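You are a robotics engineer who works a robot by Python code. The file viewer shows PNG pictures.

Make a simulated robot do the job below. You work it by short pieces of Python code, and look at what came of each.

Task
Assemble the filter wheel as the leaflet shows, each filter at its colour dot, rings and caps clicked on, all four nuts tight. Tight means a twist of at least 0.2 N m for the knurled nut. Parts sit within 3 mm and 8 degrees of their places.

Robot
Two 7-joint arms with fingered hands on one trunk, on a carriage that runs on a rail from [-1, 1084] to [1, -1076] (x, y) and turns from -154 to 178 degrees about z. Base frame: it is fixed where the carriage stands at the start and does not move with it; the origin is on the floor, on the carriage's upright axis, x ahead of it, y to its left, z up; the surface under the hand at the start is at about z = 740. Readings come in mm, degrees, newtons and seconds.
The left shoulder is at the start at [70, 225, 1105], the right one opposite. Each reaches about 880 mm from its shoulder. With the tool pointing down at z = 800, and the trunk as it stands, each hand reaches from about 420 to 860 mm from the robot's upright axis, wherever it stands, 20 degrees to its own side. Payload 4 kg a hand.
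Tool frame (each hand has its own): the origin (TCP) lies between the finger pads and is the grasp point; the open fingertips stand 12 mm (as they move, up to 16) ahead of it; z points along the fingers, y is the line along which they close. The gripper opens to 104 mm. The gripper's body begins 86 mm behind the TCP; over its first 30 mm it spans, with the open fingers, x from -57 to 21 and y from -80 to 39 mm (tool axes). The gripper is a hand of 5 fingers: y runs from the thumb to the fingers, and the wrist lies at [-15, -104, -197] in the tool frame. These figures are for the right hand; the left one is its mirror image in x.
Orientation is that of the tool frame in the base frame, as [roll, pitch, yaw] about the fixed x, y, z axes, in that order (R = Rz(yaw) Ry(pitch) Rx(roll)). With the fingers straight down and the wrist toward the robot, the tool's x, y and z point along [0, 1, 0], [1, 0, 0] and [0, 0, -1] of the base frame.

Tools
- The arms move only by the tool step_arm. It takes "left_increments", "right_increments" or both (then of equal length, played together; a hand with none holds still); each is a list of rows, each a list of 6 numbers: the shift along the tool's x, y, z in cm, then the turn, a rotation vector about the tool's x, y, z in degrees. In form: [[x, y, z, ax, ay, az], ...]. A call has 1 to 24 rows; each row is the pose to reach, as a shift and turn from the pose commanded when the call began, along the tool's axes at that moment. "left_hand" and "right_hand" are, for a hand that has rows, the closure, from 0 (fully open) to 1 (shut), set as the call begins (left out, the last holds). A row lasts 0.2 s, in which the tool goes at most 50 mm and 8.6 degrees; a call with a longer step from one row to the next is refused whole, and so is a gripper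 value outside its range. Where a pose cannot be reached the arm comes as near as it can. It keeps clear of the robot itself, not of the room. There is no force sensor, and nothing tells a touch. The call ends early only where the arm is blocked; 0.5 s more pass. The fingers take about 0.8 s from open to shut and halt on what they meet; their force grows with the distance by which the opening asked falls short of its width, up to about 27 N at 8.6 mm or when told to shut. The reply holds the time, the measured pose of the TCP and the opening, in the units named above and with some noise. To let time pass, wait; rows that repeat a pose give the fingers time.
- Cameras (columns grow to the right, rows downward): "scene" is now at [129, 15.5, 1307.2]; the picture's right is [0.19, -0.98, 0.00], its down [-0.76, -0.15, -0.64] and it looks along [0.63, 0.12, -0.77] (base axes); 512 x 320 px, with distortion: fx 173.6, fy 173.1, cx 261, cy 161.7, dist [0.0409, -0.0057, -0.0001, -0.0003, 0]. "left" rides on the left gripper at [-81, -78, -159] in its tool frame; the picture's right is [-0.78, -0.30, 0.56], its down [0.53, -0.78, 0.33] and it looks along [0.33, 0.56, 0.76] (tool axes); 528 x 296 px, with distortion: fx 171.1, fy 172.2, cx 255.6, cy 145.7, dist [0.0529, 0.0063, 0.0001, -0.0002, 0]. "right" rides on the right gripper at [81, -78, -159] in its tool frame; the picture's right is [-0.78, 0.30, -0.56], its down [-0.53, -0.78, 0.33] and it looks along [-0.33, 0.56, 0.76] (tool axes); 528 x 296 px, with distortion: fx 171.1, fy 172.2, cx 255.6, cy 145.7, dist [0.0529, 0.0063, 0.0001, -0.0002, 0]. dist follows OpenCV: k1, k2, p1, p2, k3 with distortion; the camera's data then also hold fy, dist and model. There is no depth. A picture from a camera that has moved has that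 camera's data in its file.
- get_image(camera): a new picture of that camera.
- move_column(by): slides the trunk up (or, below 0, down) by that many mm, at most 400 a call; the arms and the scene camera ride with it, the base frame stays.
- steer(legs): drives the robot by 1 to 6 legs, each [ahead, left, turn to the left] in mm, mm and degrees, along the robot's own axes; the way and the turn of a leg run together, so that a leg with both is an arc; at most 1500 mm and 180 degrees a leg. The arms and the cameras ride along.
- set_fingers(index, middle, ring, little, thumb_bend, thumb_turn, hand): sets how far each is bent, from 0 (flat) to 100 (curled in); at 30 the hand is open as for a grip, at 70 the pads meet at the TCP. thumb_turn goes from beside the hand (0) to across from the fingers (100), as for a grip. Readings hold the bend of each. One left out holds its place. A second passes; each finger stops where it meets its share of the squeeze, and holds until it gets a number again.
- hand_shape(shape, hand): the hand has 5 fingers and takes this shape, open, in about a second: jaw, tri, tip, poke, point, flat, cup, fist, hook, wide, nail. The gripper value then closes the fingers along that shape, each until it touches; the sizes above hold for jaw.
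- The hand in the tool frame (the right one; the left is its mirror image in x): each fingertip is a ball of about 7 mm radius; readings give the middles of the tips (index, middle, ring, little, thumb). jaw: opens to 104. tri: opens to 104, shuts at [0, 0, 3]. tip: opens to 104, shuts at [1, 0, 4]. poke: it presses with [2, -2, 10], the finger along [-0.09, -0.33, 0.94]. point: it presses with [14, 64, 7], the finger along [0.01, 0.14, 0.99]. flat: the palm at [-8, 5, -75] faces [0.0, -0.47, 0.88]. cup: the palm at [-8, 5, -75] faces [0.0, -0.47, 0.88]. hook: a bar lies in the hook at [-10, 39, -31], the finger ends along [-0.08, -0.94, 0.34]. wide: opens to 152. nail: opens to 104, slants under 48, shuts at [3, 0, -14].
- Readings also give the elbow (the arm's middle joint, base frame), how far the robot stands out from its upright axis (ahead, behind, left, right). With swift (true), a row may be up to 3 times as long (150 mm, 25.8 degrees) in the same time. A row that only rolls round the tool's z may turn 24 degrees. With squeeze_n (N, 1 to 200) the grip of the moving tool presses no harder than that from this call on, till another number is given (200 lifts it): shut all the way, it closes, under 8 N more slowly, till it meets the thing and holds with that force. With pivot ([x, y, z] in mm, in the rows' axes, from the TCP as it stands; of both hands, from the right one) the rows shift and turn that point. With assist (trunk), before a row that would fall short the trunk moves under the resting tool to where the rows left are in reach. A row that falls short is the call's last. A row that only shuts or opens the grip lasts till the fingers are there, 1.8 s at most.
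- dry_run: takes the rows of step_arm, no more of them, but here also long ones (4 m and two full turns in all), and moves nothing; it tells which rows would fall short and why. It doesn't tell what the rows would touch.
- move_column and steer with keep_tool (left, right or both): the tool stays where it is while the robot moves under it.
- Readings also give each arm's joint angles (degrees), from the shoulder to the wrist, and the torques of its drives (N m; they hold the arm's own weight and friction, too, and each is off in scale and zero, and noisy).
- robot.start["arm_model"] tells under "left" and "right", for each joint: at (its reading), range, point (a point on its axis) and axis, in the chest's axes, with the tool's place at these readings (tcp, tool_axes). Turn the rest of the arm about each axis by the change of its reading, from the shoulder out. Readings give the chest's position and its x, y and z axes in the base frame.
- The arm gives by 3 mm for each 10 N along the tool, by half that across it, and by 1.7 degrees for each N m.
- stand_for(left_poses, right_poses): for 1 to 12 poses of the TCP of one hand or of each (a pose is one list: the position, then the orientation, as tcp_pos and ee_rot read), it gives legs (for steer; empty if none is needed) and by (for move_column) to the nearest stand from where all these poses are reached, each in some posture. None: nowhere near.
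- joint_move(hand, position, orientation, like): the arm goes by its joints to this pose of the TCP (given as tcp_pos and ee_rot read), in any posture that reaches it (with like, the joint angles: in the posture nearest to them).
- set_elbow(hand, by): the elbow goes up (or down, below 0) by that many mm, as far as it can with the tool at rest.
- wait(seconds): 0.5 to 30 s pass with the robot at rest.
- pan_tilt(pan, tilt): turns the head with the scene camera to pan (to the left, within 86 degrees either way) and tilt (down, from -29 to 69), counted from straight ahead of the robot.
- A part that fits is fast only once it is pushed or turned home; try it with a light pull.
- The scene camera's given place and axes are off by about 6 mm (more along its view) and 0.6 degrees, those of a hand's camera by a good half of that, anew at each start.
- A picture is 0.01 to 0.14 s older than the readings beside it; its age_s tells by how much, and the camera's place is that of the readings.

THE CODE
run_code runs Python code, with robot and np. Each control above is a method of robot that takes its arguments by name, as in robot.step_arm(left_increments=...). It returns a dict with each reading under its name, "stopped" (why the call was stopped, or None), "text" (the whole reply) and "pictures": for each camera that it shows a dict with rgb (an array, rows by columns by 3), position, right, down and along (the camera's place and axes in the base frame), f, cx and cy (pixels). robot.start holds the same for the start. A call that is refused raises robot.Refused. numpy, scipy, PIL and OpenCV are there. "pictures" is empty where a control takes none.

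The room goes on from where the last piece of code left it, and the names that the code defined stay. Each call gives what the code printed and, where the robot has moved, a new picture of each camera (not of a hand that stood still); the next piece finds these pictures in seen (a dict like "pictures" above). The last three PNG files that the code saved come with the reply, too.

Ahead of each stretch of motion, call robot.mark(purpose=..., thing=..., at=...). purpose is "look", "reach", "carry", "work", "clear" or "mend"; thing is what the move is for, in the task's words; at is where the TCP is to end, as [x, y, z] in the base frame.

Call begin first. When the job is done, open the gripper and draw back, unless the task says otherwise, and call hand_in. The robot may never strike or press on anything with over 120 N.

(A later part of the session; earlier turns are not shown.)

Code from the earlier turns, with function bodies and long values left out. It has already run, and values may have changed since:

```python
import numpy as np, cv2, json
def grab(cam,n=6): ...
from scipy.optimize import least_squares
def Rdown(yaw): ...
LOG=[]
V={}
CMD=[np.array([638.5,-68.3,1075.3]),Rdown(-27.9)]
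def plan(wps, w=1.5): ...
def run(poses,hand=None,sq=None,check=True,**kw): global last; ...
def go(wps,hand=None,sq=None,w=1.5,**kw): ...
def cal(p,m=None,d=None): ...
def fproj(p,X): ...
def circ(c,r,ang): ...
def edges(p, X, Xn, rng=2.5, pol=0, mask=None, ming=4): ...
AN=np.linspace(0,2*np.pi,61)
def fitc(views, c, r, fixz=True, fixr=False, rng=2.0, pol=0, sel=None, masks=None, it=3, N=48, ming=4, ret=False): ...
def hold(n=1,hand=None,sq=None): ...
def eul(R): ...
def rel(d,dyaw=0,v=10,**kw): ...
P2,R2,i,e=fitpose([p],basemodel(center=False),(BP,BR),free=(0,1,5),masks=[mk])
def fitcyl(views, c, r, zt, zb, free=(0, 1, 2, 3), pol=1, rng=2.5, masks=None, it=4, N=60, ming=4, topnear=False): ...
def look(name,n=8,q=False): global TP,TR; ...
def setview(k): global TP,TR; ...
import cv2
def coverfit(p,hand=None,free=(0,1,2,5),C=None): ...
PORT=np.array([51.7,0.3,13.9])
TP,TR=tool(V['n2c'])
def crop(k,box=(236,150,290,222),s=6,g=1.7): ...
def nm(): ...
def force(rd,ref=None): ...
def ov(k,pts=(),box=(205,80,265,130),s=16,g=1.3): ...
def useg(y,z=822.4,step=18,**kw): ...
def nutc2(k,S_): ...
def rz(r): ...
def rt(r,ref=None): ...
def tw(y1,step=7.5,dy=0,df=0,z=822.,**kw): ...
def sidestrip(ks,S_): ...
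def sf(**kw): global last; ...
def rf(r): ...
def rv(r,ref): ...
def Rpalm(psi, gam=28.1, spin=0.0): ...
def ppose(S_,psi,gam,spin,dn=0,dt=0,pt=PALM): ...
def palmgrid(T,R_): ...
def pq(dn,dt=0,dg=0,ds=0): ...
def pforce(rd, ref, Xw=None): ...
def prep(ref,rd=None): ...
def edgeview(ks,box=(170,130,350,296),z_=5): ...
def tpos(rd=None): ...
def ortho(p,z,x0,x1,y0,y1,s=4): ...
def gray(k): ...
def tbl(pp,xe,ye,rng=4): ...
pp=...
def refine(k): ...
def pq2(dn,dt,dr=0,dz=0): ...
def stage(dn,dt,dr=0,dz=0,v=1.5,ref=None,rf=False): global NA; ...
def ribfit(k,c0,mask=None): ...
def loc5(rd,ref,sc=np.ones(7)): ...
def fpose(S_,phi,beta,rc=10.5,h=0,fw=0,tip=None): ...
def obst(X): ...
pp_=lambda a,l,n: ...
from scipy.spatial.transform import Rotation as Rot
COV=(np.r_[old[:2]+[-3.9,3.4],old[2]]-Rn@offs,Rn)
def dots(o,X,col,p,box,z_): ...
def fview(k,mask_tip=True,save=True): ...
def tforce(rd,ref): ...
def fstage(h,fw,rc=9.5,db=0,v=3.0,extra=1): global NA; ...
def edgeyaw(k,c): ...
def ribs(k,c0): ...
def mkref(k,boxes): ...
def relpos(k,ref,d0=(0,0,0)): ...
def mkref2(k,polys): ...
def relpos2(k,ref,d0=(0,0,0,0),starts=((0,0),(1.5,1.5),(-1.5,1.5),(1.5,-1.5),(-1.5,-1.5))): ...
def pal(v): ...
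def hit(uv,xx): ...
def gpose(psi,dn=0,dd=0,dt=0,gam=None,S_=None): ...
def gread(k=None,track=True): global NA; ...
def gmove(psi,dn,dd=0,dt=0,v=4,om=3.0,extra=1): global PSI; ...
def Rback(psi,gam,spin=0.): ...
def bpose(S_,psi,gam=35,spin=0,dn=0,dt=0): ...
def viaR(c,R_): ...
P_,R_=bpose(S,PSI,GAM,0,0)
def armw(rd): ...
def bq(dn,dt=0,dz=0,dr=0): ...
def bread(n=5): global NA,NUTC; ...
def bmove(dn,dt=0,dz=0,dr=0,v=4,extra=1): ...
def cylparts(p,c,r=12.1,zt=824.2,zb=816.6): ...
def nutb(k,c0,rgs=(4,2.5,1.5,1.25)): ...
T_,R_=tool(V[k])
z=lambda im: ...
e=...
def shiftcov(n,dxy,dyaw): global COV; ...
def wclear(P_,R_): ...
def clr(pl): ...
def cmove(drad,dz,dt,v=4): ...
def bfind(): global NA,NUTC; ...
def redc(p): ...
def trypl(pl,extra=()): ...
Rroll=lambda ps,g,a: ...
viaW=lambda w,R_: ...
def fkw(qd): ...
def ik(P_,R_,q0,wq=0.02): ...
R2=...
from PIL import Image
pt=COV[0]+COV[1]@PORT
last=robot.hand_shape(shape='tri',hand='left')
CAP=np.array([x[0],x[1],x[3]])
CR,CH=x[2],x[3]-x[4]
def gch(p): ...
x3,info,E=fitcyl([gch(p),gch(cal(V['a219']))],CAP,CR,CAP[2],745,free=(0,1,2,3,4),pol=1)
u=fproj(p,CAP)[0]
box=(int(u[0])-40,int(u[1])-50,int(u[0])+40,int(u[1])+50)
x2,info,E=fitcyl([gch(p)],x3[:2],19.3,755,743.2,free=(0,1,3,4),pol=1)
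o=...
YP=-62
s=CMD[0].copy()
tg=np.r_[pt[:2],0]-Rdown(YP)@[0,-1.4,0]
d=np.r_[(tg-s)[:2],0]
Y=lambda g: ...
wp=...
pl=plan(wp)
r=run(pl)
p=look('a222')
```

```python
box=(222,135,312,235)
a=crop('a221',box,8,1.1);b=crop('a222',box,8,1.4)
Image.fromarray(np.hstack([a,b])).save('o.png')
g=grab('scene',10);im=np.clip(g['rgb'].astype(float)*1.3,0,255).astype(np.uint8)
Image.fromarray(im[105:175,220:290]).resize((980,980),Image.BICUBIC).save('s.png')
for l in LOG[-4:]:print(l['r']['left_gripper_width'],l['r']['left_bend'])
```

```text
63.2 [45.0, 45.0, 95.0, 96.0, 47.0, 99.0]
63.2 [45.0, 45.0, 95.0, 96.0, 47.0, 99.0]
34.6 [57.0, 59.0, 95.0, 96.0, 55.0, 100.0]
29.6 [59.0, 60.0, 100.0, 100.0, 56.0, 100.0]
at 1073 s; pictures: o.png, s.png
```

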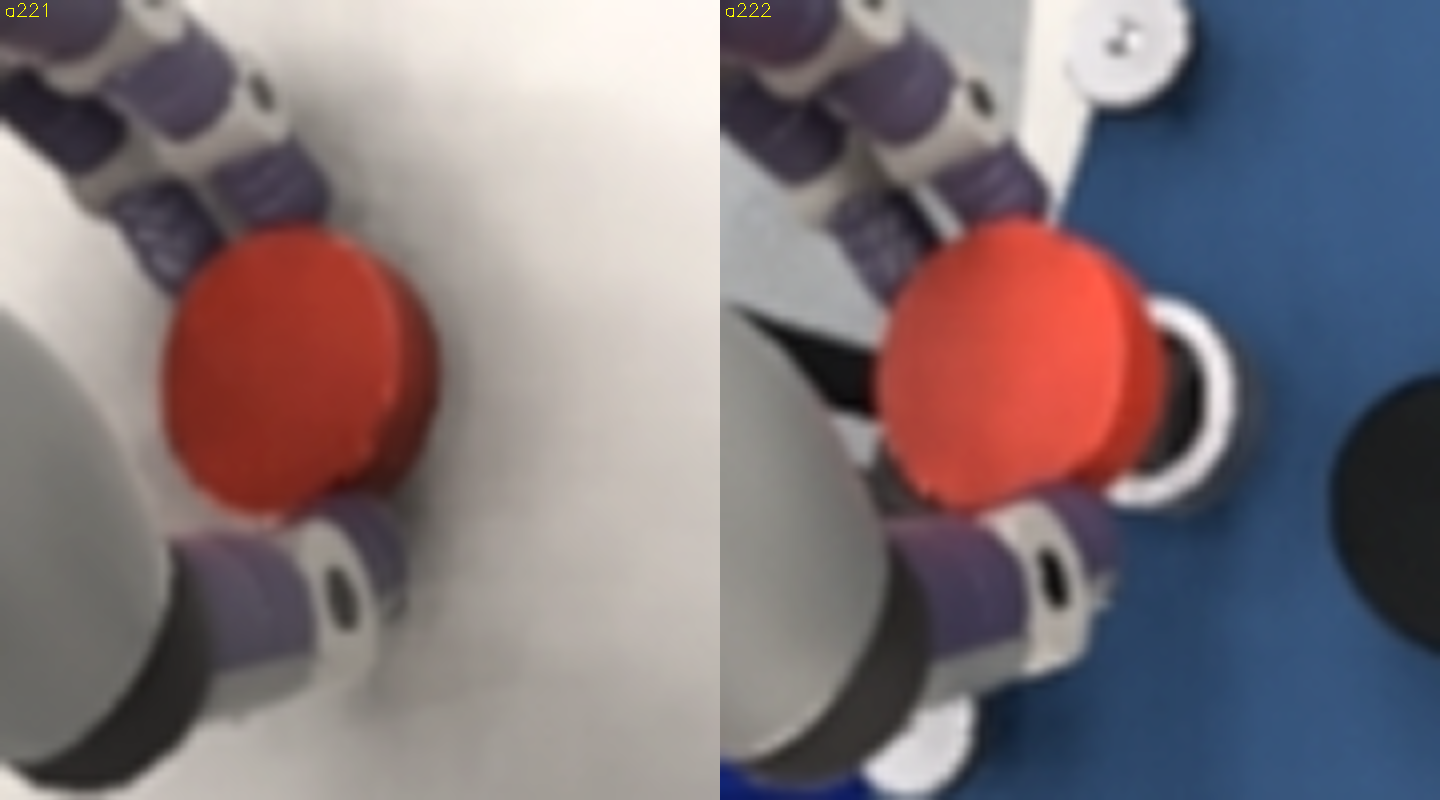

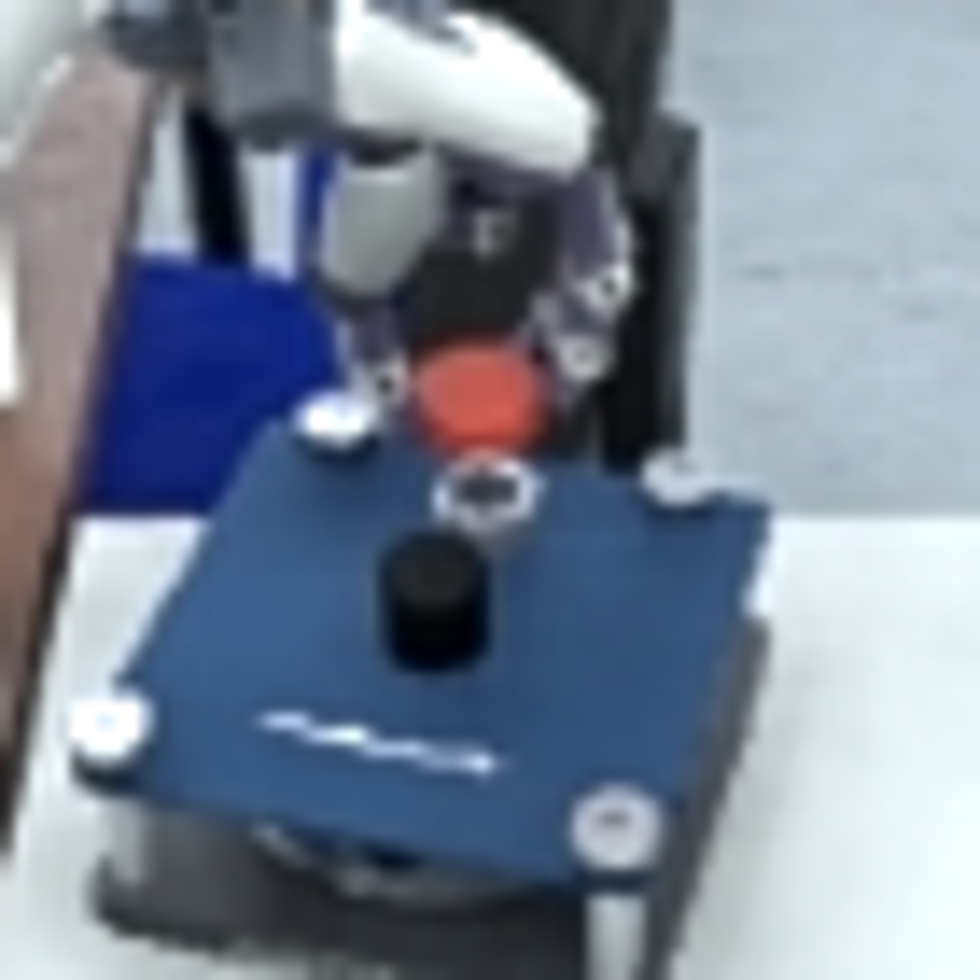

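```python
HMT=np.zeros((296,528),np.uint8)
cv2.fillPoly(HMT,[np.array([[0,192],[55,192],[180,108],[215,110],[246,128],[266,155],[282,175],[281,195],[274,215],[255,228],[235,246],[195,225],[178,240],[140,296],[0,296]])],1);HMT=HMT>0
P_,R_,info,e=coverfit(p,HMT);print(P_,eul(R_),info,'port',P_+R_@PORT)
P2,R2,info,e2=coverfit(p,HMT,free=(0,1,2,3,4,5));print(P2,eul(R2),info,'port',P2+R2@PORT)
pp=P_+R_@PORT
for fz in (True,False):
  for fr in (True,False):
    print(fz,fr,fitc([p],pp,16,fixz=fz,fixr=fr,pol=-1,masks=[HMT],N=72))
o=crop('a222',(220,100,470,296),5,1.3)
for q in e:cv2.circle(o,(int((q[0]-220+.5)*5),int((q[1]-100+.5)*5)),2,(255,255,0),-1)
dots(o,circ(pp,16,AN),(0,255,0),p,(220,100),5)
Image.fromarray(o).save('o.png')
print(COV)
```

```text
Traceback (most recent call last):
  File "code654", line 3, in <module>
    P_,R_,info,e=coverfit(p,HMT);print(P_,eul(R_),info,'port',P_+R_@PORT)
                 ~~~~~~~~^^^^^^^
  File "code210", line 12, in coverfit
    for md,m_ in [(x_,mo2) for x_ in covmodel(1)]+[(mc(PORT,PR,-1,60),mo)]:
                                     ~~~~~~~~^^^
  File "code194", line 2, in covmodel
    def covmodel(pol): return outline(CH['h'],9,CH['t'],pol)
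                                      ~~^^^^^
IndexError: invalid index to scalar variable.
at 1073 s; pictures: none, as the robot has not moved
```

```python
CH=dict(h=87.2,t=4.6,hr=3.9)
P_,R_,info,e=coverfit(p,HMT);print(P_,eul(R_),info,'port',P_+R_@PORT)
P2,R2,info,e2=coverfit(p,HMT,free=(0,1,2,3,4,5));print(P2,eul(R2),info,'port',P2+R2@PORT)
pp=P_+R_@PORT
for fz in (True,False):
  for fr in (True,False):
    print(fz,fr,fitc([p],pp,16,fixz=fz,fixr=fr,pol=-1,masks=[HMT],N=72))
o=crop('a222',(220,100,470,296),5,1.3)
for q in e:cv2.circle(o,(int((q[0]-220+.5)*5),int((q[1]-100+.5)*5)),2,(255,255,0),-1)
dots(o,circ(pp,16,AN),(0,255,0),p,(220,100),5)
Image.fromarray(o).save('o.png')
print(COV)
```

```text
[690.95 -93.94 811.66] [  0.     0.   -15.55] (137, 0.075) port [ 740.84 -107.51  825.56]
[690.91 -93.91 811.61] [ -0.07  -0.18 -15.53] (137, 0.088) port [ 740.77 -107.43  825.68]
True True (array([ 740.91, -107.73,  825.56,   16.  ]), (20, 0.04))
True False (array([ 741.34, -107.73,  825.56,   16.38]), (19, 0.04))
False True (array([ 738.85, -107.03,  830.04,   16.  ]), (19, 0.04))
False False (array([ 643.22,  -80.17, 1002.89,    1.36]), (19, 0.04))
(array([691.63, -92.54, 810.16]), array([[ 0.97,  0.26,  0.  ],
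       [-0.26,  0.97,  0.  ],
       [ 0.  ,  0.  ,  1.  ]]))
at 1073 s; pictures: o.png
```

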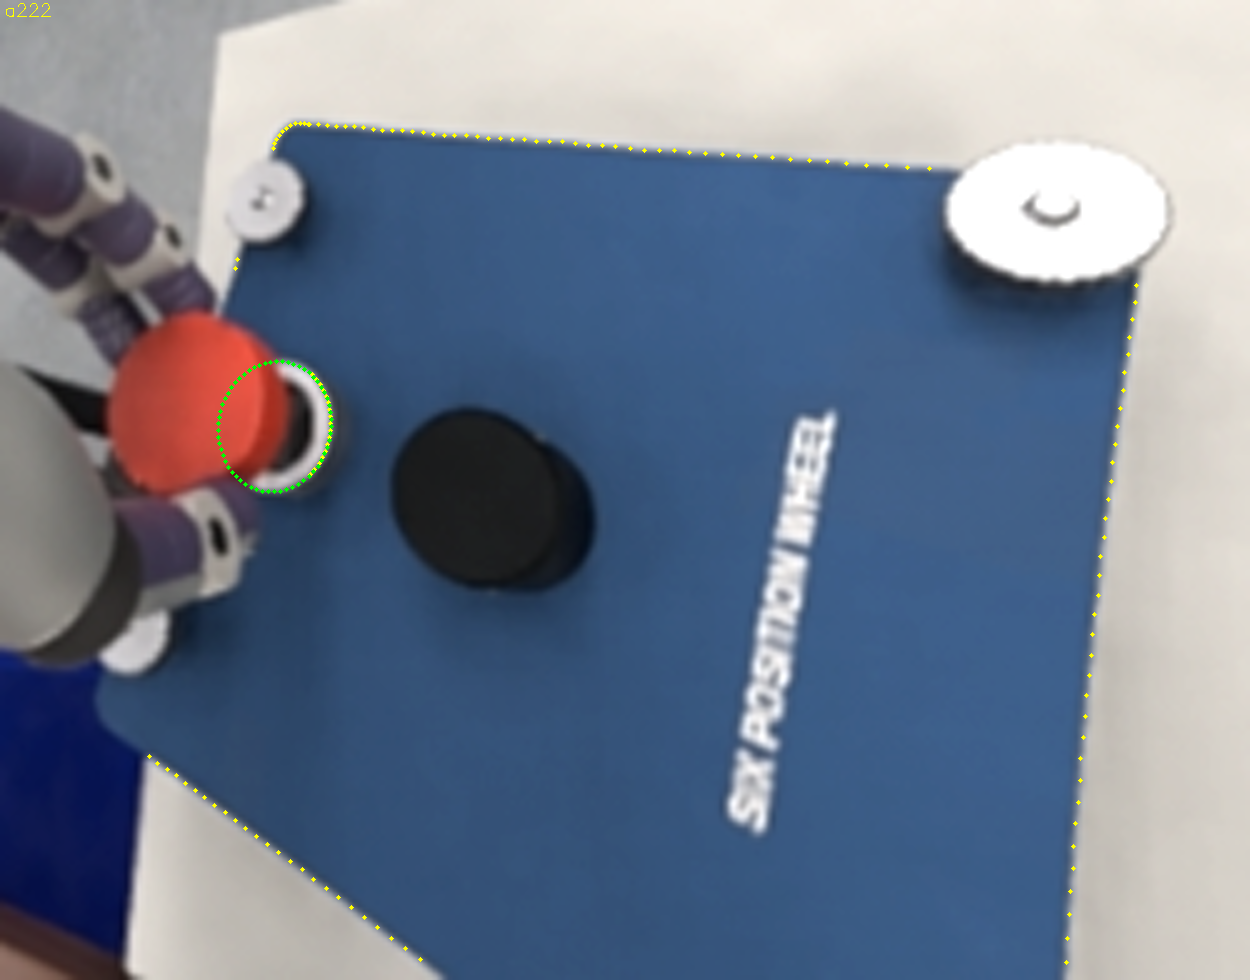

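```python
def rch(p):
    q=dict(p);im=p['rgb'].astype(float);g_=im[...,0]-0.5*(im[...,1]+im[...,2]);q['rgb']=np.dstack([g_]*3);return q
THM=np.zeros((296,528),np.uint8);cv2.fillPoly(THM,[np.array([[235,197],[252,196],[262,192],[272,192],[274,215],[235,230]])],1);THM=THM>0
def capfit(p,c0,R0,r=19.3,h=11.8,free=(0,1,2),mask=THM,it=4,top=True,Rb=None):
    # c0: top centre (base), R0 axes with z up ; params: shift(3, in Rb axes), tilt(2), r, h
    Rb=np.eye(3) if Rb is None else Rb
    x=np.array([0,0,0,0,0,r,h],float);ang=np.linspace(0,2*np.pi,72,endpoint=False);free=list(free)
    def pts(x,dz,a,dr=0):
        R=Rot.from_rotvec(np.radians(Rb@[x[3],x[4],0])).as_matrix()@R0
        return c0+Rb@x[:3]+np.c_[(x[5]+dr)*np.cos(a),(x[5]+dr)*np.sin(a),-dz*x[6]+0*a]@R.T
    q=rch(p)
    for k in range(it):
        d=R0.T@(c0+Rb@x[:3]-p['position']);L=np.linalg.norm(d[:2]);co=(np.cos(ang)*d[0]+np.sin(ang)*d[1])/L;dat=[]
        for dz,sl,im_,pol in ((0,co>-x[5]/L+0.1,q,-1),(1,co<-x[5]/L-0.1,q,-1))+(((0,co<-0.55,p,-1),) if top else ()):
            e,n,ok=edges(im_,pts(x,dz,ang),pts(x,dz,ang,1),2.0 if k<2 else 1.25,pol,mask,4);ok&=sl;dat.append((dz,e[ok],n[ok],ang[ok]))
        def res(y):
            z=x.copy();z[free]=y;return np.concatenate([((fproj(p,pts(z,dz,a))-e)*n).sum(1) for dz,e,n,a in dat if len(a)])
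        s=least_squares(res,x[free],loss='cauchy',f_scale=0.3);x[free]=s.x
    R=Rot.from_rotvec(np.radians(Rb@[x[3],x[4],0])).as_matrix()@R0
    return c0+Rb@x[:3],R,x,(len(s.fun),round(float(np.median(np.abs(s.fun))),3)),np.concatenate([d_[1] for d_ in dat]),np.r_[pts(x,0,ang),pts(x,1,ang)]
outs=[]
for k in ('a220','a221','a222'):
    pk=setview(k);c0=TP+TR@[0.5,-1.5,1.5]
    for fr in ((0,1,2),(1,2,5),(1,2,5,6),(1,2,3,4,5),(1,2,3,4)):
        c,R,xx,info,e,X=capfit(pk,c0,np.eye(3),free=fr,Rb=TR,mask=None if k=='a220' else THM)
        print(k,fr,'tool',TR.T@(c-TP),'tilt',xx[3:5],'r,h',xx[5:],info,'ztop %.1f'%c[2])
    o=crop(k,(232,152,288,208),10,1.2);dots(o,X,(0,255,0),pk,(232,152),10)
    for q in e:cv2.circle(o,(int((q[0]-232+.5)*10),int((q[1]-152+.5)*10)),2,(255,255,0),-1)
    outs.append(o)
Image.fromarray(np.hstack(outs)).save('o.png')
```

```text
a220 (0, 1, 2) tool [ 0.75 -0.34  5.26] tilt [0. 0.] r,h [19.3 11.8] (87, 0.161) ztop 753.0
a220 (1, 2, 5) tool [ 0.5  -0.56  4.78] tilt [0. 0.] r,h [19.25 11.8 ] (87, 0.173) ztop 753.5
a220 (1, 2, 5, 6) tool [ 0.5  -0.64  5.14] tilt [0. 0.] r,h [19.49 10.46] (86, 0.123) ztop 753.1
a220 (1, 2, 3, 4, 5) tool [ 0.5  -0.44  5.18] tilt [-0.37  2.  ] r,h [19.2 11.8] (87, 0.182) ztop 753.1
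a220 (1, 2, 3, 4) tool [ 0.5  -0.37  5.18] tilt [0.27 1.83] r,h [19.3 11.8] (87, 0.171) ztop 753.1
a221 (0, 1, 2) tool [1.28 1.52 3.27] tilt [0. 0.] r,h [19.3 11.8] (68, 0.14) ztop 753.4
a221 (1, 2, 5) tool [0.5  0.8  1.78] tilt [0. 0.] r,h [19.12 11.8 ] (69, 0.169) ztop 754.9
a221 (1, 2, 5, 6) tool [0.5  0.65 2.33] tilt [0. 0.] r,h [19.52  9.93] (67, 0.097) ztop 754.4
a221 (1, 2, 3, 4, 5) tool [0.5  1.29 2.71] tilt [-0.69  3.8 ] r,h [18.96 11.8 ] (68, 0.124) ztop 754.0
a221 (1, 2, 3, 4) tool [0.5  1.04 2.45] tilt [0.21 1.92] r,h [19.3 11.8] (68, 0.171) ztop 754.2
a222 (0, 1, 2) tool [-2.17 -1.41 -3.04] tilt [0. 0.] r,h [19.3 11.8] (66, 0.196) ztop 869.8
a222 (1, 2, 5) tool [0.5  0.96 2.15] tilt [0. 0.] r,h [20.08 11.8 ] (66, 0.187) ztop 864.7
a222 (1, 2, 5, 6) tool [0.5  0.77 2.21] tilt [0. 0.] r,h [20.24 10.72] (66, 0.159) ztop 864.6
a222 (1, 2, 3, 4, 5) tool [0.5  1.12 2.55] tilt [-1.44  2.29] r,h [19.83 11.8 ] (67, 0.107) ztop 864.3
a222 (1, 2, 3, 4) tool [0.5  1.46 3.15] tilt [-4.07  3.82] r,h [19.3 11.8] (68, 0.228) ztop 863.7
at 1073 s; pictures: o.png
```

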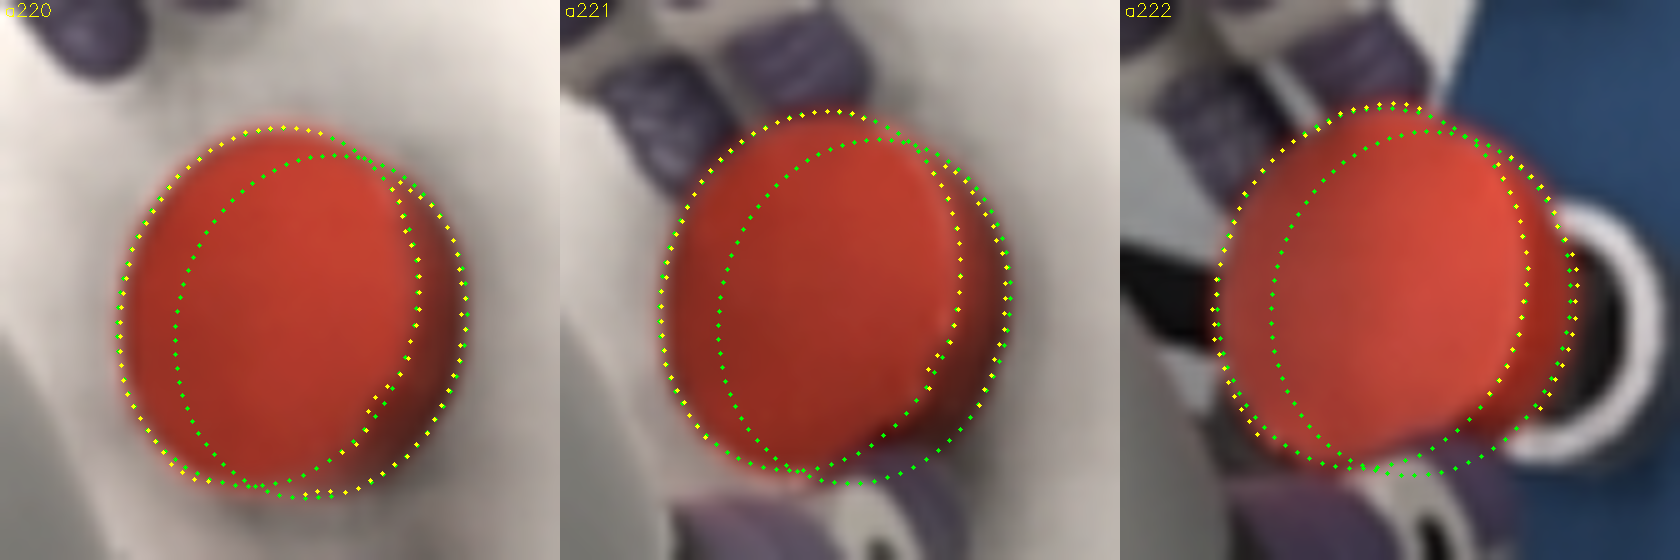

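```python
p=setview('a222');COV=(P_,R_);CT=np.array([0.3,0.8,1.9])
pp=np.array([740.9,-107.6,825.56]);OFFc=TP-CMD[0]
tg=pp-Rdown(YP)@[CT[0],CT[1],0];tg[2]=842
r=go([(tg-OFFc+[0,0,6],YP,12),(tg-OFFc,YP,6)],w=1)
p=look('a223',10)
P_,R_,info,e=coverfit(p,HMT);pp=P_+R_@PORT;print(P_,eul(R_),info,'port',pp,'in tool',TR.T@(pp-TP))
c0=TP+TR@CT
c,R,xx,info,e,X=capfit(p,c0,np.eye(3),free=(1,2,5,6),Rb=TR);print('cap tool',TR.T@(c-TP),xx[5:],info,'cap-port',c-pp)
o=crop('a223',(222,140,322,230),11,1.3);dots(o,X,(0,255,0),p,(222,140),11);dots(o,circ(pp,16,AN),(255,255,0),p,(222,140),11);dots(o,circ(pp-[0,0,13.9],16,AN),(0,255,255),p,(222,140),11)
Image.fromarray(o).save('o.png');print(r['left_fingertips']);REF0=dict(LOG[-1]['r'])
```

```text
t 1074.2 tcp [ 740.9 -106.2  841.9] yaw -62.0 rot [-179.9, -0.3, 28.0] cmd [ 741.18 -108.5   843.19] w 29.6  
a223 true [ 739.25 -105.77  841.69] yaw -62.06 tilt [0.16 0.21] true-cmd [-1.93  2.73 -1.5 ] dz 0.50
[690.71 -92.68 811.63] [  0.    0.  -15.4] (105, 0.084) port [ 740.63 -106.11  825.53] in tool [ 1.    0.98 16.16]
cap tool [0.3  0.68 2.01] [20.17 10.78] (67, 0.129) cap-port [-0.8  -0.12 14.14]
[[-8.1, 21.2, 4.2], [9.7, 21.1, 3.1], [25.9, -4.3, -65.2], [37.0, -6.0, -70.5], [-0.1, -24.6, 2.6]]
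at 1074 s; pictures: scene, left, o.png
```

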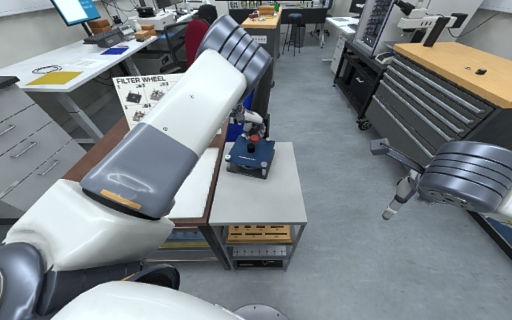

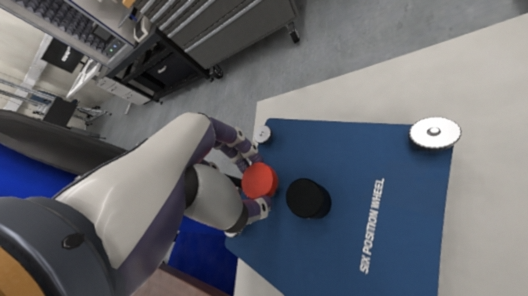

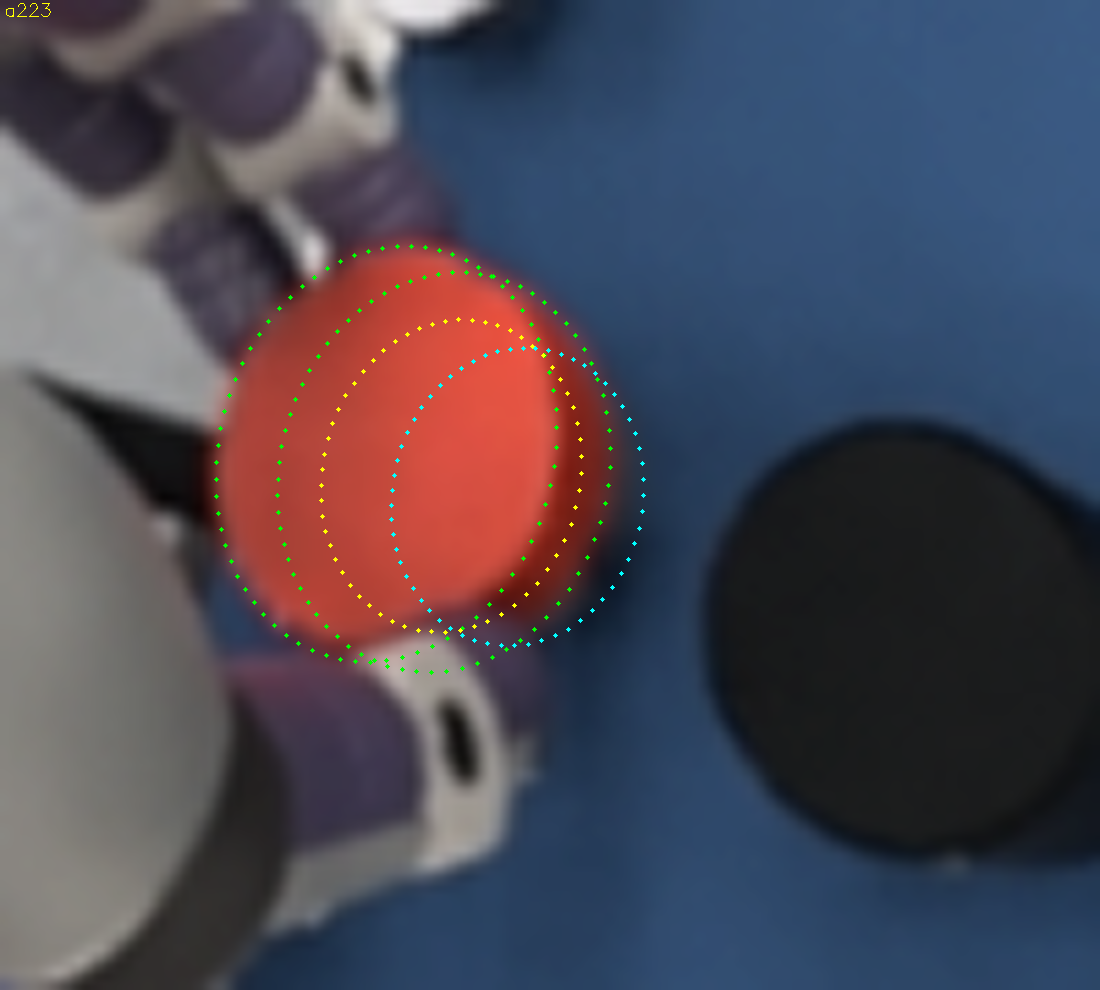

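```python
def capstate(name,n=10,free=(0,1,2),show_=True):
    global pp,COV
    p=look(name,n,q=True)
    P_,R_,info,e=coverfit(p,HMT);pp=P_+R_@PORT;COV=(P_,R_)
    c0=TP+TR@CT
    c,R,xx,info2,e,X=capfit(p,c0,np.eye(3),r=20.15,h=10.75,free=(1,2,5),Rb=TR)
    c2,R2,xx2,info3,e,X=capfit(p,c0,np.eye(3),r=20.15,h=10.75,free=(0,1,2,3,4),Rb=TR)
    print(name,'cover',P_,'%.2f'%eul(R_)[2],info,'port in tool',TR.T@(pp-TP),'true-cmd',TP-CMD[0])
    print('  cap tool',TR.T@(c-TP),'r',xx[5].round(2),'cap-port',c-pp,'| free',c2-pp,'tilt',xx2[3:5],info3)
    print('  F',force(LOG[-1]['r'],REF0)[0],'tips',last['left_fingertips'],last['left_gripper_width'])
    o=crop(name,(222,140,322,230),9,1.3);dots(o,X,(0,255,0),p,(222,140),9);dots(o,circ(pp-[0,0,13.9],16,AN),(0,255,255),p,(222,140),9)
    Image.fromarray(o).save('o.png');return p
s=CMD[0].copy()
r=go([(s+[0.8,0.1,-2],YP,3),(s+[0.8,0.1,-12],YP,4)],w=1)
p=capstate('a224')
```

```text
t 1075.6 tcp [ 742.3 -107.7  829.9] yaw -62.0 rot [-179.9, 0.0, 28.0] cmd [ 741.98 -108.4   831.19] w 29.7  
a224 cover [691.64 -94.14 811.41] -15.54 (103, 0.078) port in tool [-0.45 -0.22  4.62] true-cmd [ 0.06  0.71 -1.26]
  cap tool [0.3  0.26 0.95] r 20.08 cap-port [ 0.89 -0.09  3.67] | free [ 2.03 -0.46  1.87] tilt [-0.69  1.17] (67, 0.088)
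  F [1.82 2.9  0.36] tips [[-8.1, 21.2, 4.2], [9.7, 21.1, 3.1], [25.9, -4.3, -65.2], [37.0, -6.0, -70.5], [1.4, -25.5, 2.5]] 29.7
at 1076 s; pictures: scene, left, o.png
```

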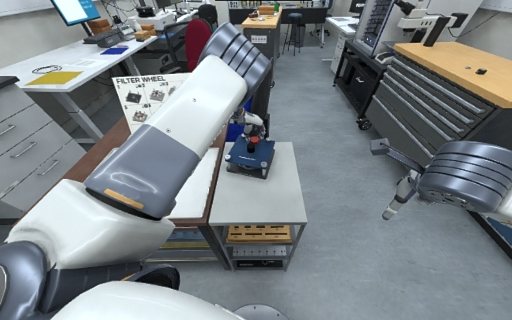

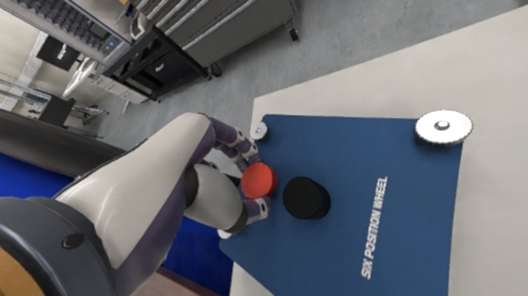

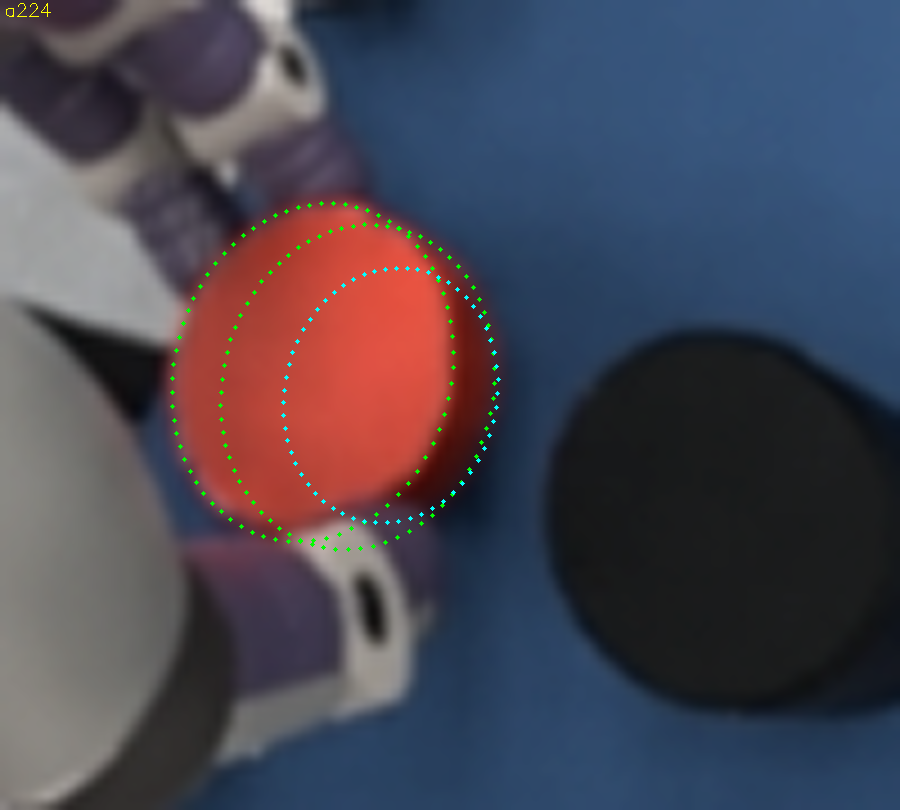

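```python
robot.mark(purpose="work",thing="red cap",at=[741,-107,825])
r=rel([-0.7,0.3,-6],v=2.5)
p=capstate('a225')
```

```text
t 1076.6 tcp [ 742.5 -106.9  828.4] yaw -62.0 rot [180.0, -0.1, 28.0] cmd [ 741.28 -108.1   825.19] w 30.1  
a225 cover [691.06 -93.62 811.14] -15.54 (102, 0.074) port in tool [-0.07  0.11  3.05] true-cmd [-0.33  1.05  2.9 ]
  cap tool [ 0.3   0.19 -0.69] r 19.75 cap-port [0.36 0.1  3.74] | free [ 2.09 -0.34  1.29] tilt [ 0.5  -0.23] (67, 0.085)
  F [ 1.98  2.11 -6.53] tips [[-8.1, 21.2, 4.2], [9.7, 21.1, 3.1], [25.9, -4.3, -65.2], [37.0, -6.0, -70.5], [1.4, -25.5, 2.5]] 30.1
at 1077 s; pictures: scene, o.png
```

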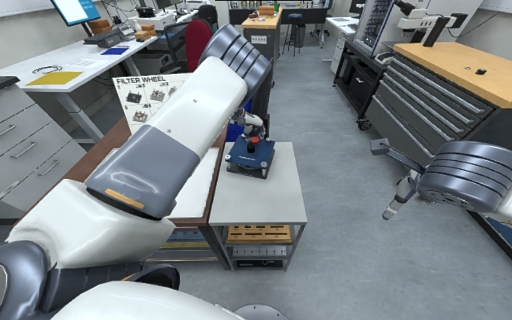

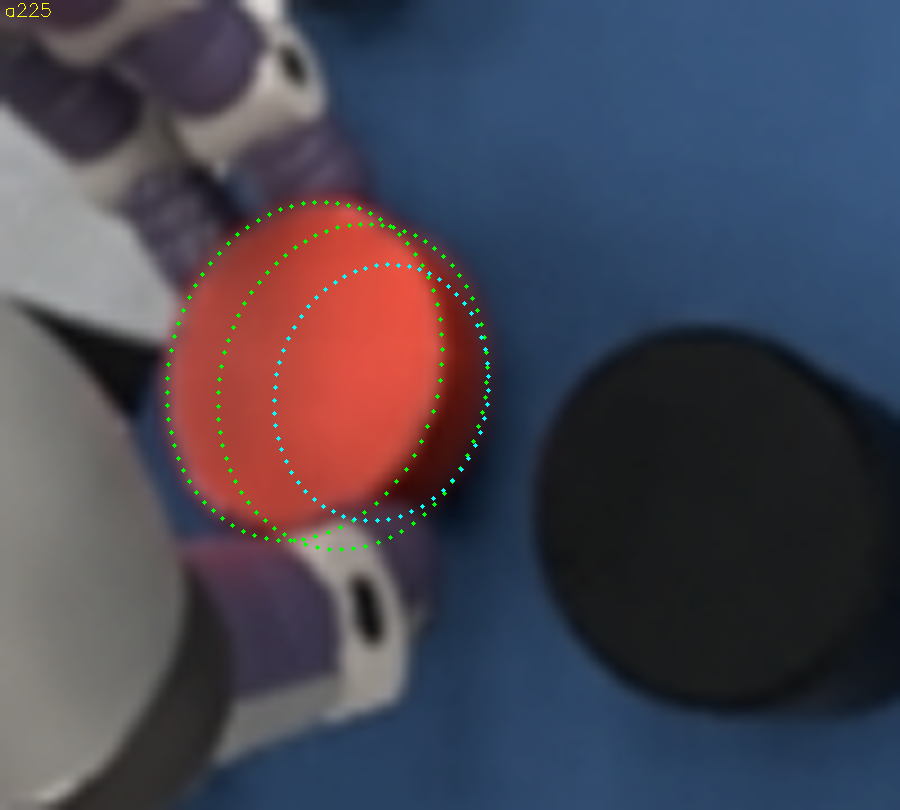

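```python
r=rel([0,0,-4],v=2.5)
p=capstate('a226')
```

```text
t 1077.5 tcp [ 742.  -107.4  826.4] yaw -62.0 rot [179.9, -0.2, 28.0] cmd [ 741.28 -108.1   821.19] w 30.6  
a226 cover [691.54 -94.26 810.36] -15.49 (102, 0.09) port in tool [-0.01  0.24  1.94] true-cmd [0.05 0.54 5.02]
  cap tool [ 0.3   0.58 -1.19] r 19.78 cap-port [ 0.42 -0.15  3.14] | free [ 2.1  -0.52  0.75] tilt [-0.09 -0.3 ] (67, 0.111)
  F [ 2.97  2.17 -9.9 ] tips [[-8.1, 21.2, 4.2], [9.7, 21.1, 3.1], [25.9, -4.3, -65.2], [37.0, -6.0, -70.5], [1.2, -23.9, 2.6]] 30.6
at 1078 s; pictures: scene, o.png
```

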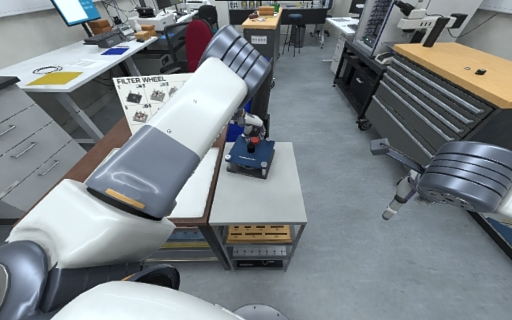

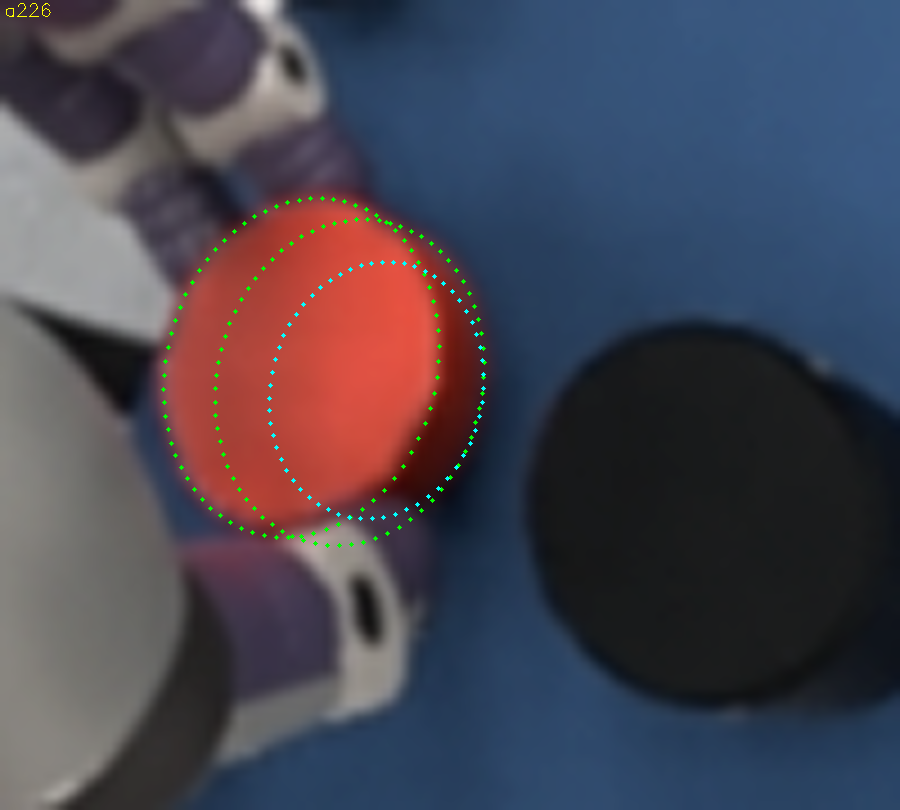

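```python
r=rel([0,0,-4],v=2.5)
p=capstate('a227')
```

```text
t 1078.2 tcp [ 742.3 -107.4  826. ] yaw -62.0 rot [179.8, -0.3, 28.0] cmd [ 741.28 -108.1   817.19] w 30.9  
a227 cover [692.56 -94.09 811.16] -15.50 (102, 0.074) port in tool [-0.41  0.17  0.95] true-cmd [1.45 0.83 8.83]
  cap tool [ 0.3   0.95 -1.16] r 19.71 cap-port [ 0.97 -0.35  2.12] | free [ 2.57 -0.72 -0.03] tilt [ 0.88 -0.47] (68, 0.123)
  F [  3.76   0.44 -16.02] tips [[-8.1, 21.2, 4.2], [9.2, 20.7, 4.7], [25.9, -4.3, -65.2], [37.0, -6.0, -70.5], [0.4, -24.3, 3.5]] 30.9
at 1078 s; pictures: scene, o.png
```

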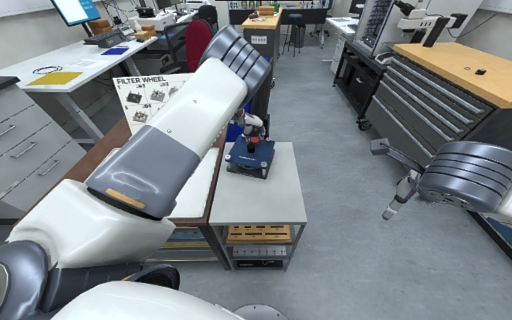

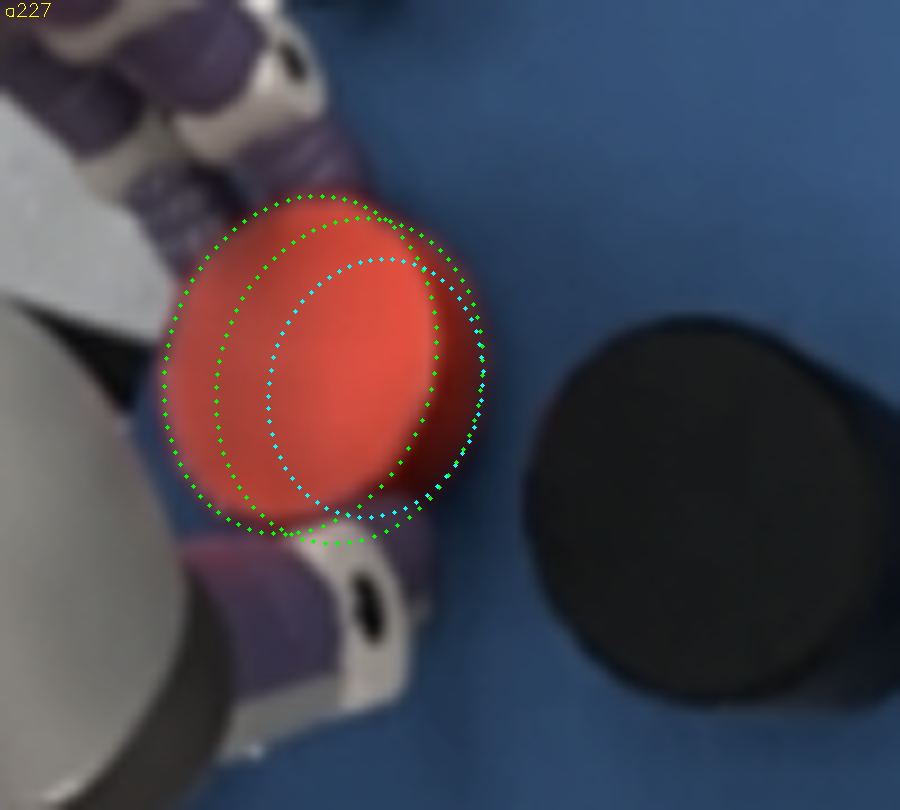

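```python
s=CMD[0].copy()
r=go([(s+[0.4,0,10.5],YP,5)],w=1)
r=hold(1,hand=1,sq=4)
p=capstate('a228');a=np.array(Image.open('o.png'))
r=rel([0,0,6],v=2.5)
p=capstate('a229');b=np.array(Image.open('o.png'))
Image.fromarray(np.hstack([a,b])).save('o.png')
```

```text
t 1079.4 tcp [ 742.6 -106.1  827.1] yaw -62.0 rot [-179.9, 0.0, 28.0] cmd [ 741.68 -108.1   827.69] w 30.4  
t 1080.0 tcp [ 742.8 -106.2  827.4] yaw -62.0 rot [-179.9, 0.0, 28.0] cmd [ 741.68 -108.1   827.69] w 30.4  
a228 cover [692.29 -93.89 811.05] -15.43 (103, 0.082) port in tool [-0.6   0.17  2.29] true-cmd [ 0.98  1.17 -0.44]
  cap tool [0.3  0.91 0.33] r 19.72 cap-port [ 1.14 -0.24  1.97] | free [ 2.73 -0.57 -0.24] tilt [ 0.51 -0.69] (67, 0.105)
  F [ 3.8   1.9  -1.77] tips [[-9.4, 21.2, 3.7], [9.4, 22.0, 4.3], [25.1, -3.5, -64.9], [37.0, -6.0, -70.5], [-1.2, -25.6, 2.6]] 30.4
t 1081.3 tcp [ 742.  -106.4  829.5] yaw -62.0 rot [-179.7, 0.1, 28.0] cmd [ 741.68 -108.1   833.69] w 31.6  
a229 cover [692.49 -92.93 811.32] -15.49 (102, 0.086) port in tool [-0.51  0.27  4.18] true-cmd [ 1.06  2.1  -4.29]
  cap tool [0.3  1.04 2.15] r 19.66 cap-port [ 1.09 -0.32  2.02] | free [ 2.75 -0.64 -0.32] tilt [ 0.89 -0.82] (68, 0.111)
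  F [2.39 4.17 5.47] tips [[-8.9, 22.9, 3.8], [8.0, 22.5, 5.2], [25.3, -5.4, -63.6], [36.3, -7.4, -68.9], [-1.2, -25.6, 2.6]] 31.6
at 1081 s; pictures: scene, left, o.png
```

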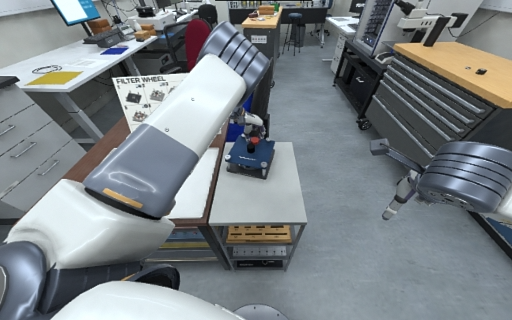

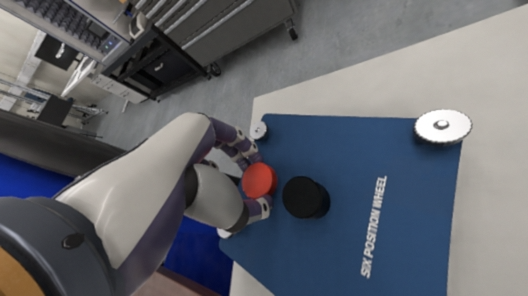

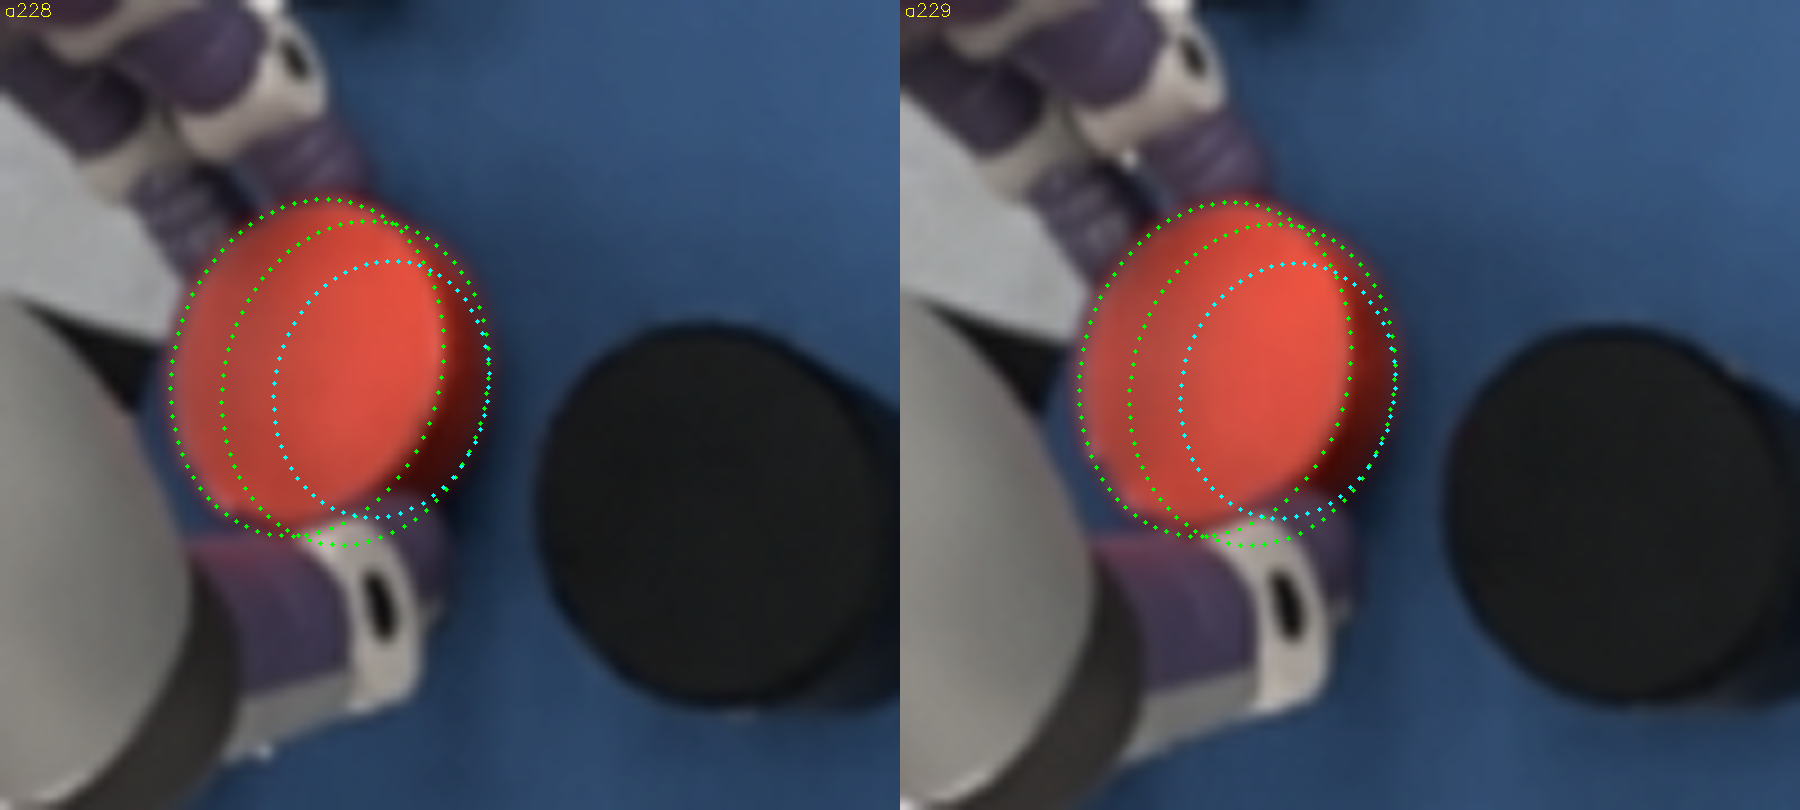

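```python
robot.mark(purpose="clear",thing="red cap",at=[600,40,930])
s=CMD[0].copy()
r=run([(s+[0,0,-2],CMD[1].copy()),(s+[0,0,-3],CMD[1].copy()),(s+[0,0,-3],CMD[1].copy())],hand=0.48,sq=200,check=False)
print(r['left_fingertips'])
assert r['left_gripper_width']>44
r=go([(s+[0,0,12],YP,10),(s+[-4,2,50],YP,24),(s+[-25,20,85],YP+6,30)],w=1.5)
p=look('a230',10)
Image.fromarray(crop('a230',(170,60,470,296),5,1.3)).save('o.png')
```

```text
t 1082.3 tcp [ 739.5 -106.9  828.9] yaw -61.9 rot [-179.8, 0.1, 28.1] cmd [ 741.68 -108.1   830.69] w 53.3  
[[-9.1, 34.1, 3.7], [9.2, 34.5, 3.8], [25.1, -7.2, -58.8], [36.4, -8.2, -64.1], [-0.5, -35.9, 2.9]]
t 1084.2 tcp [715.3 -87.  917. ] yaw -55.9 rot [179.9, -0.3, 34.1] cmd [716.68 -88.1  918.69] w 54.8  
a230 true [715.47 -85.52 917.12] yaw -56.11 tilt [0.27 0.09] true-cmd [-1.2   2.58 -1.57] dz -0.27
at 1084 s; pictures: scene, left, o.png
```

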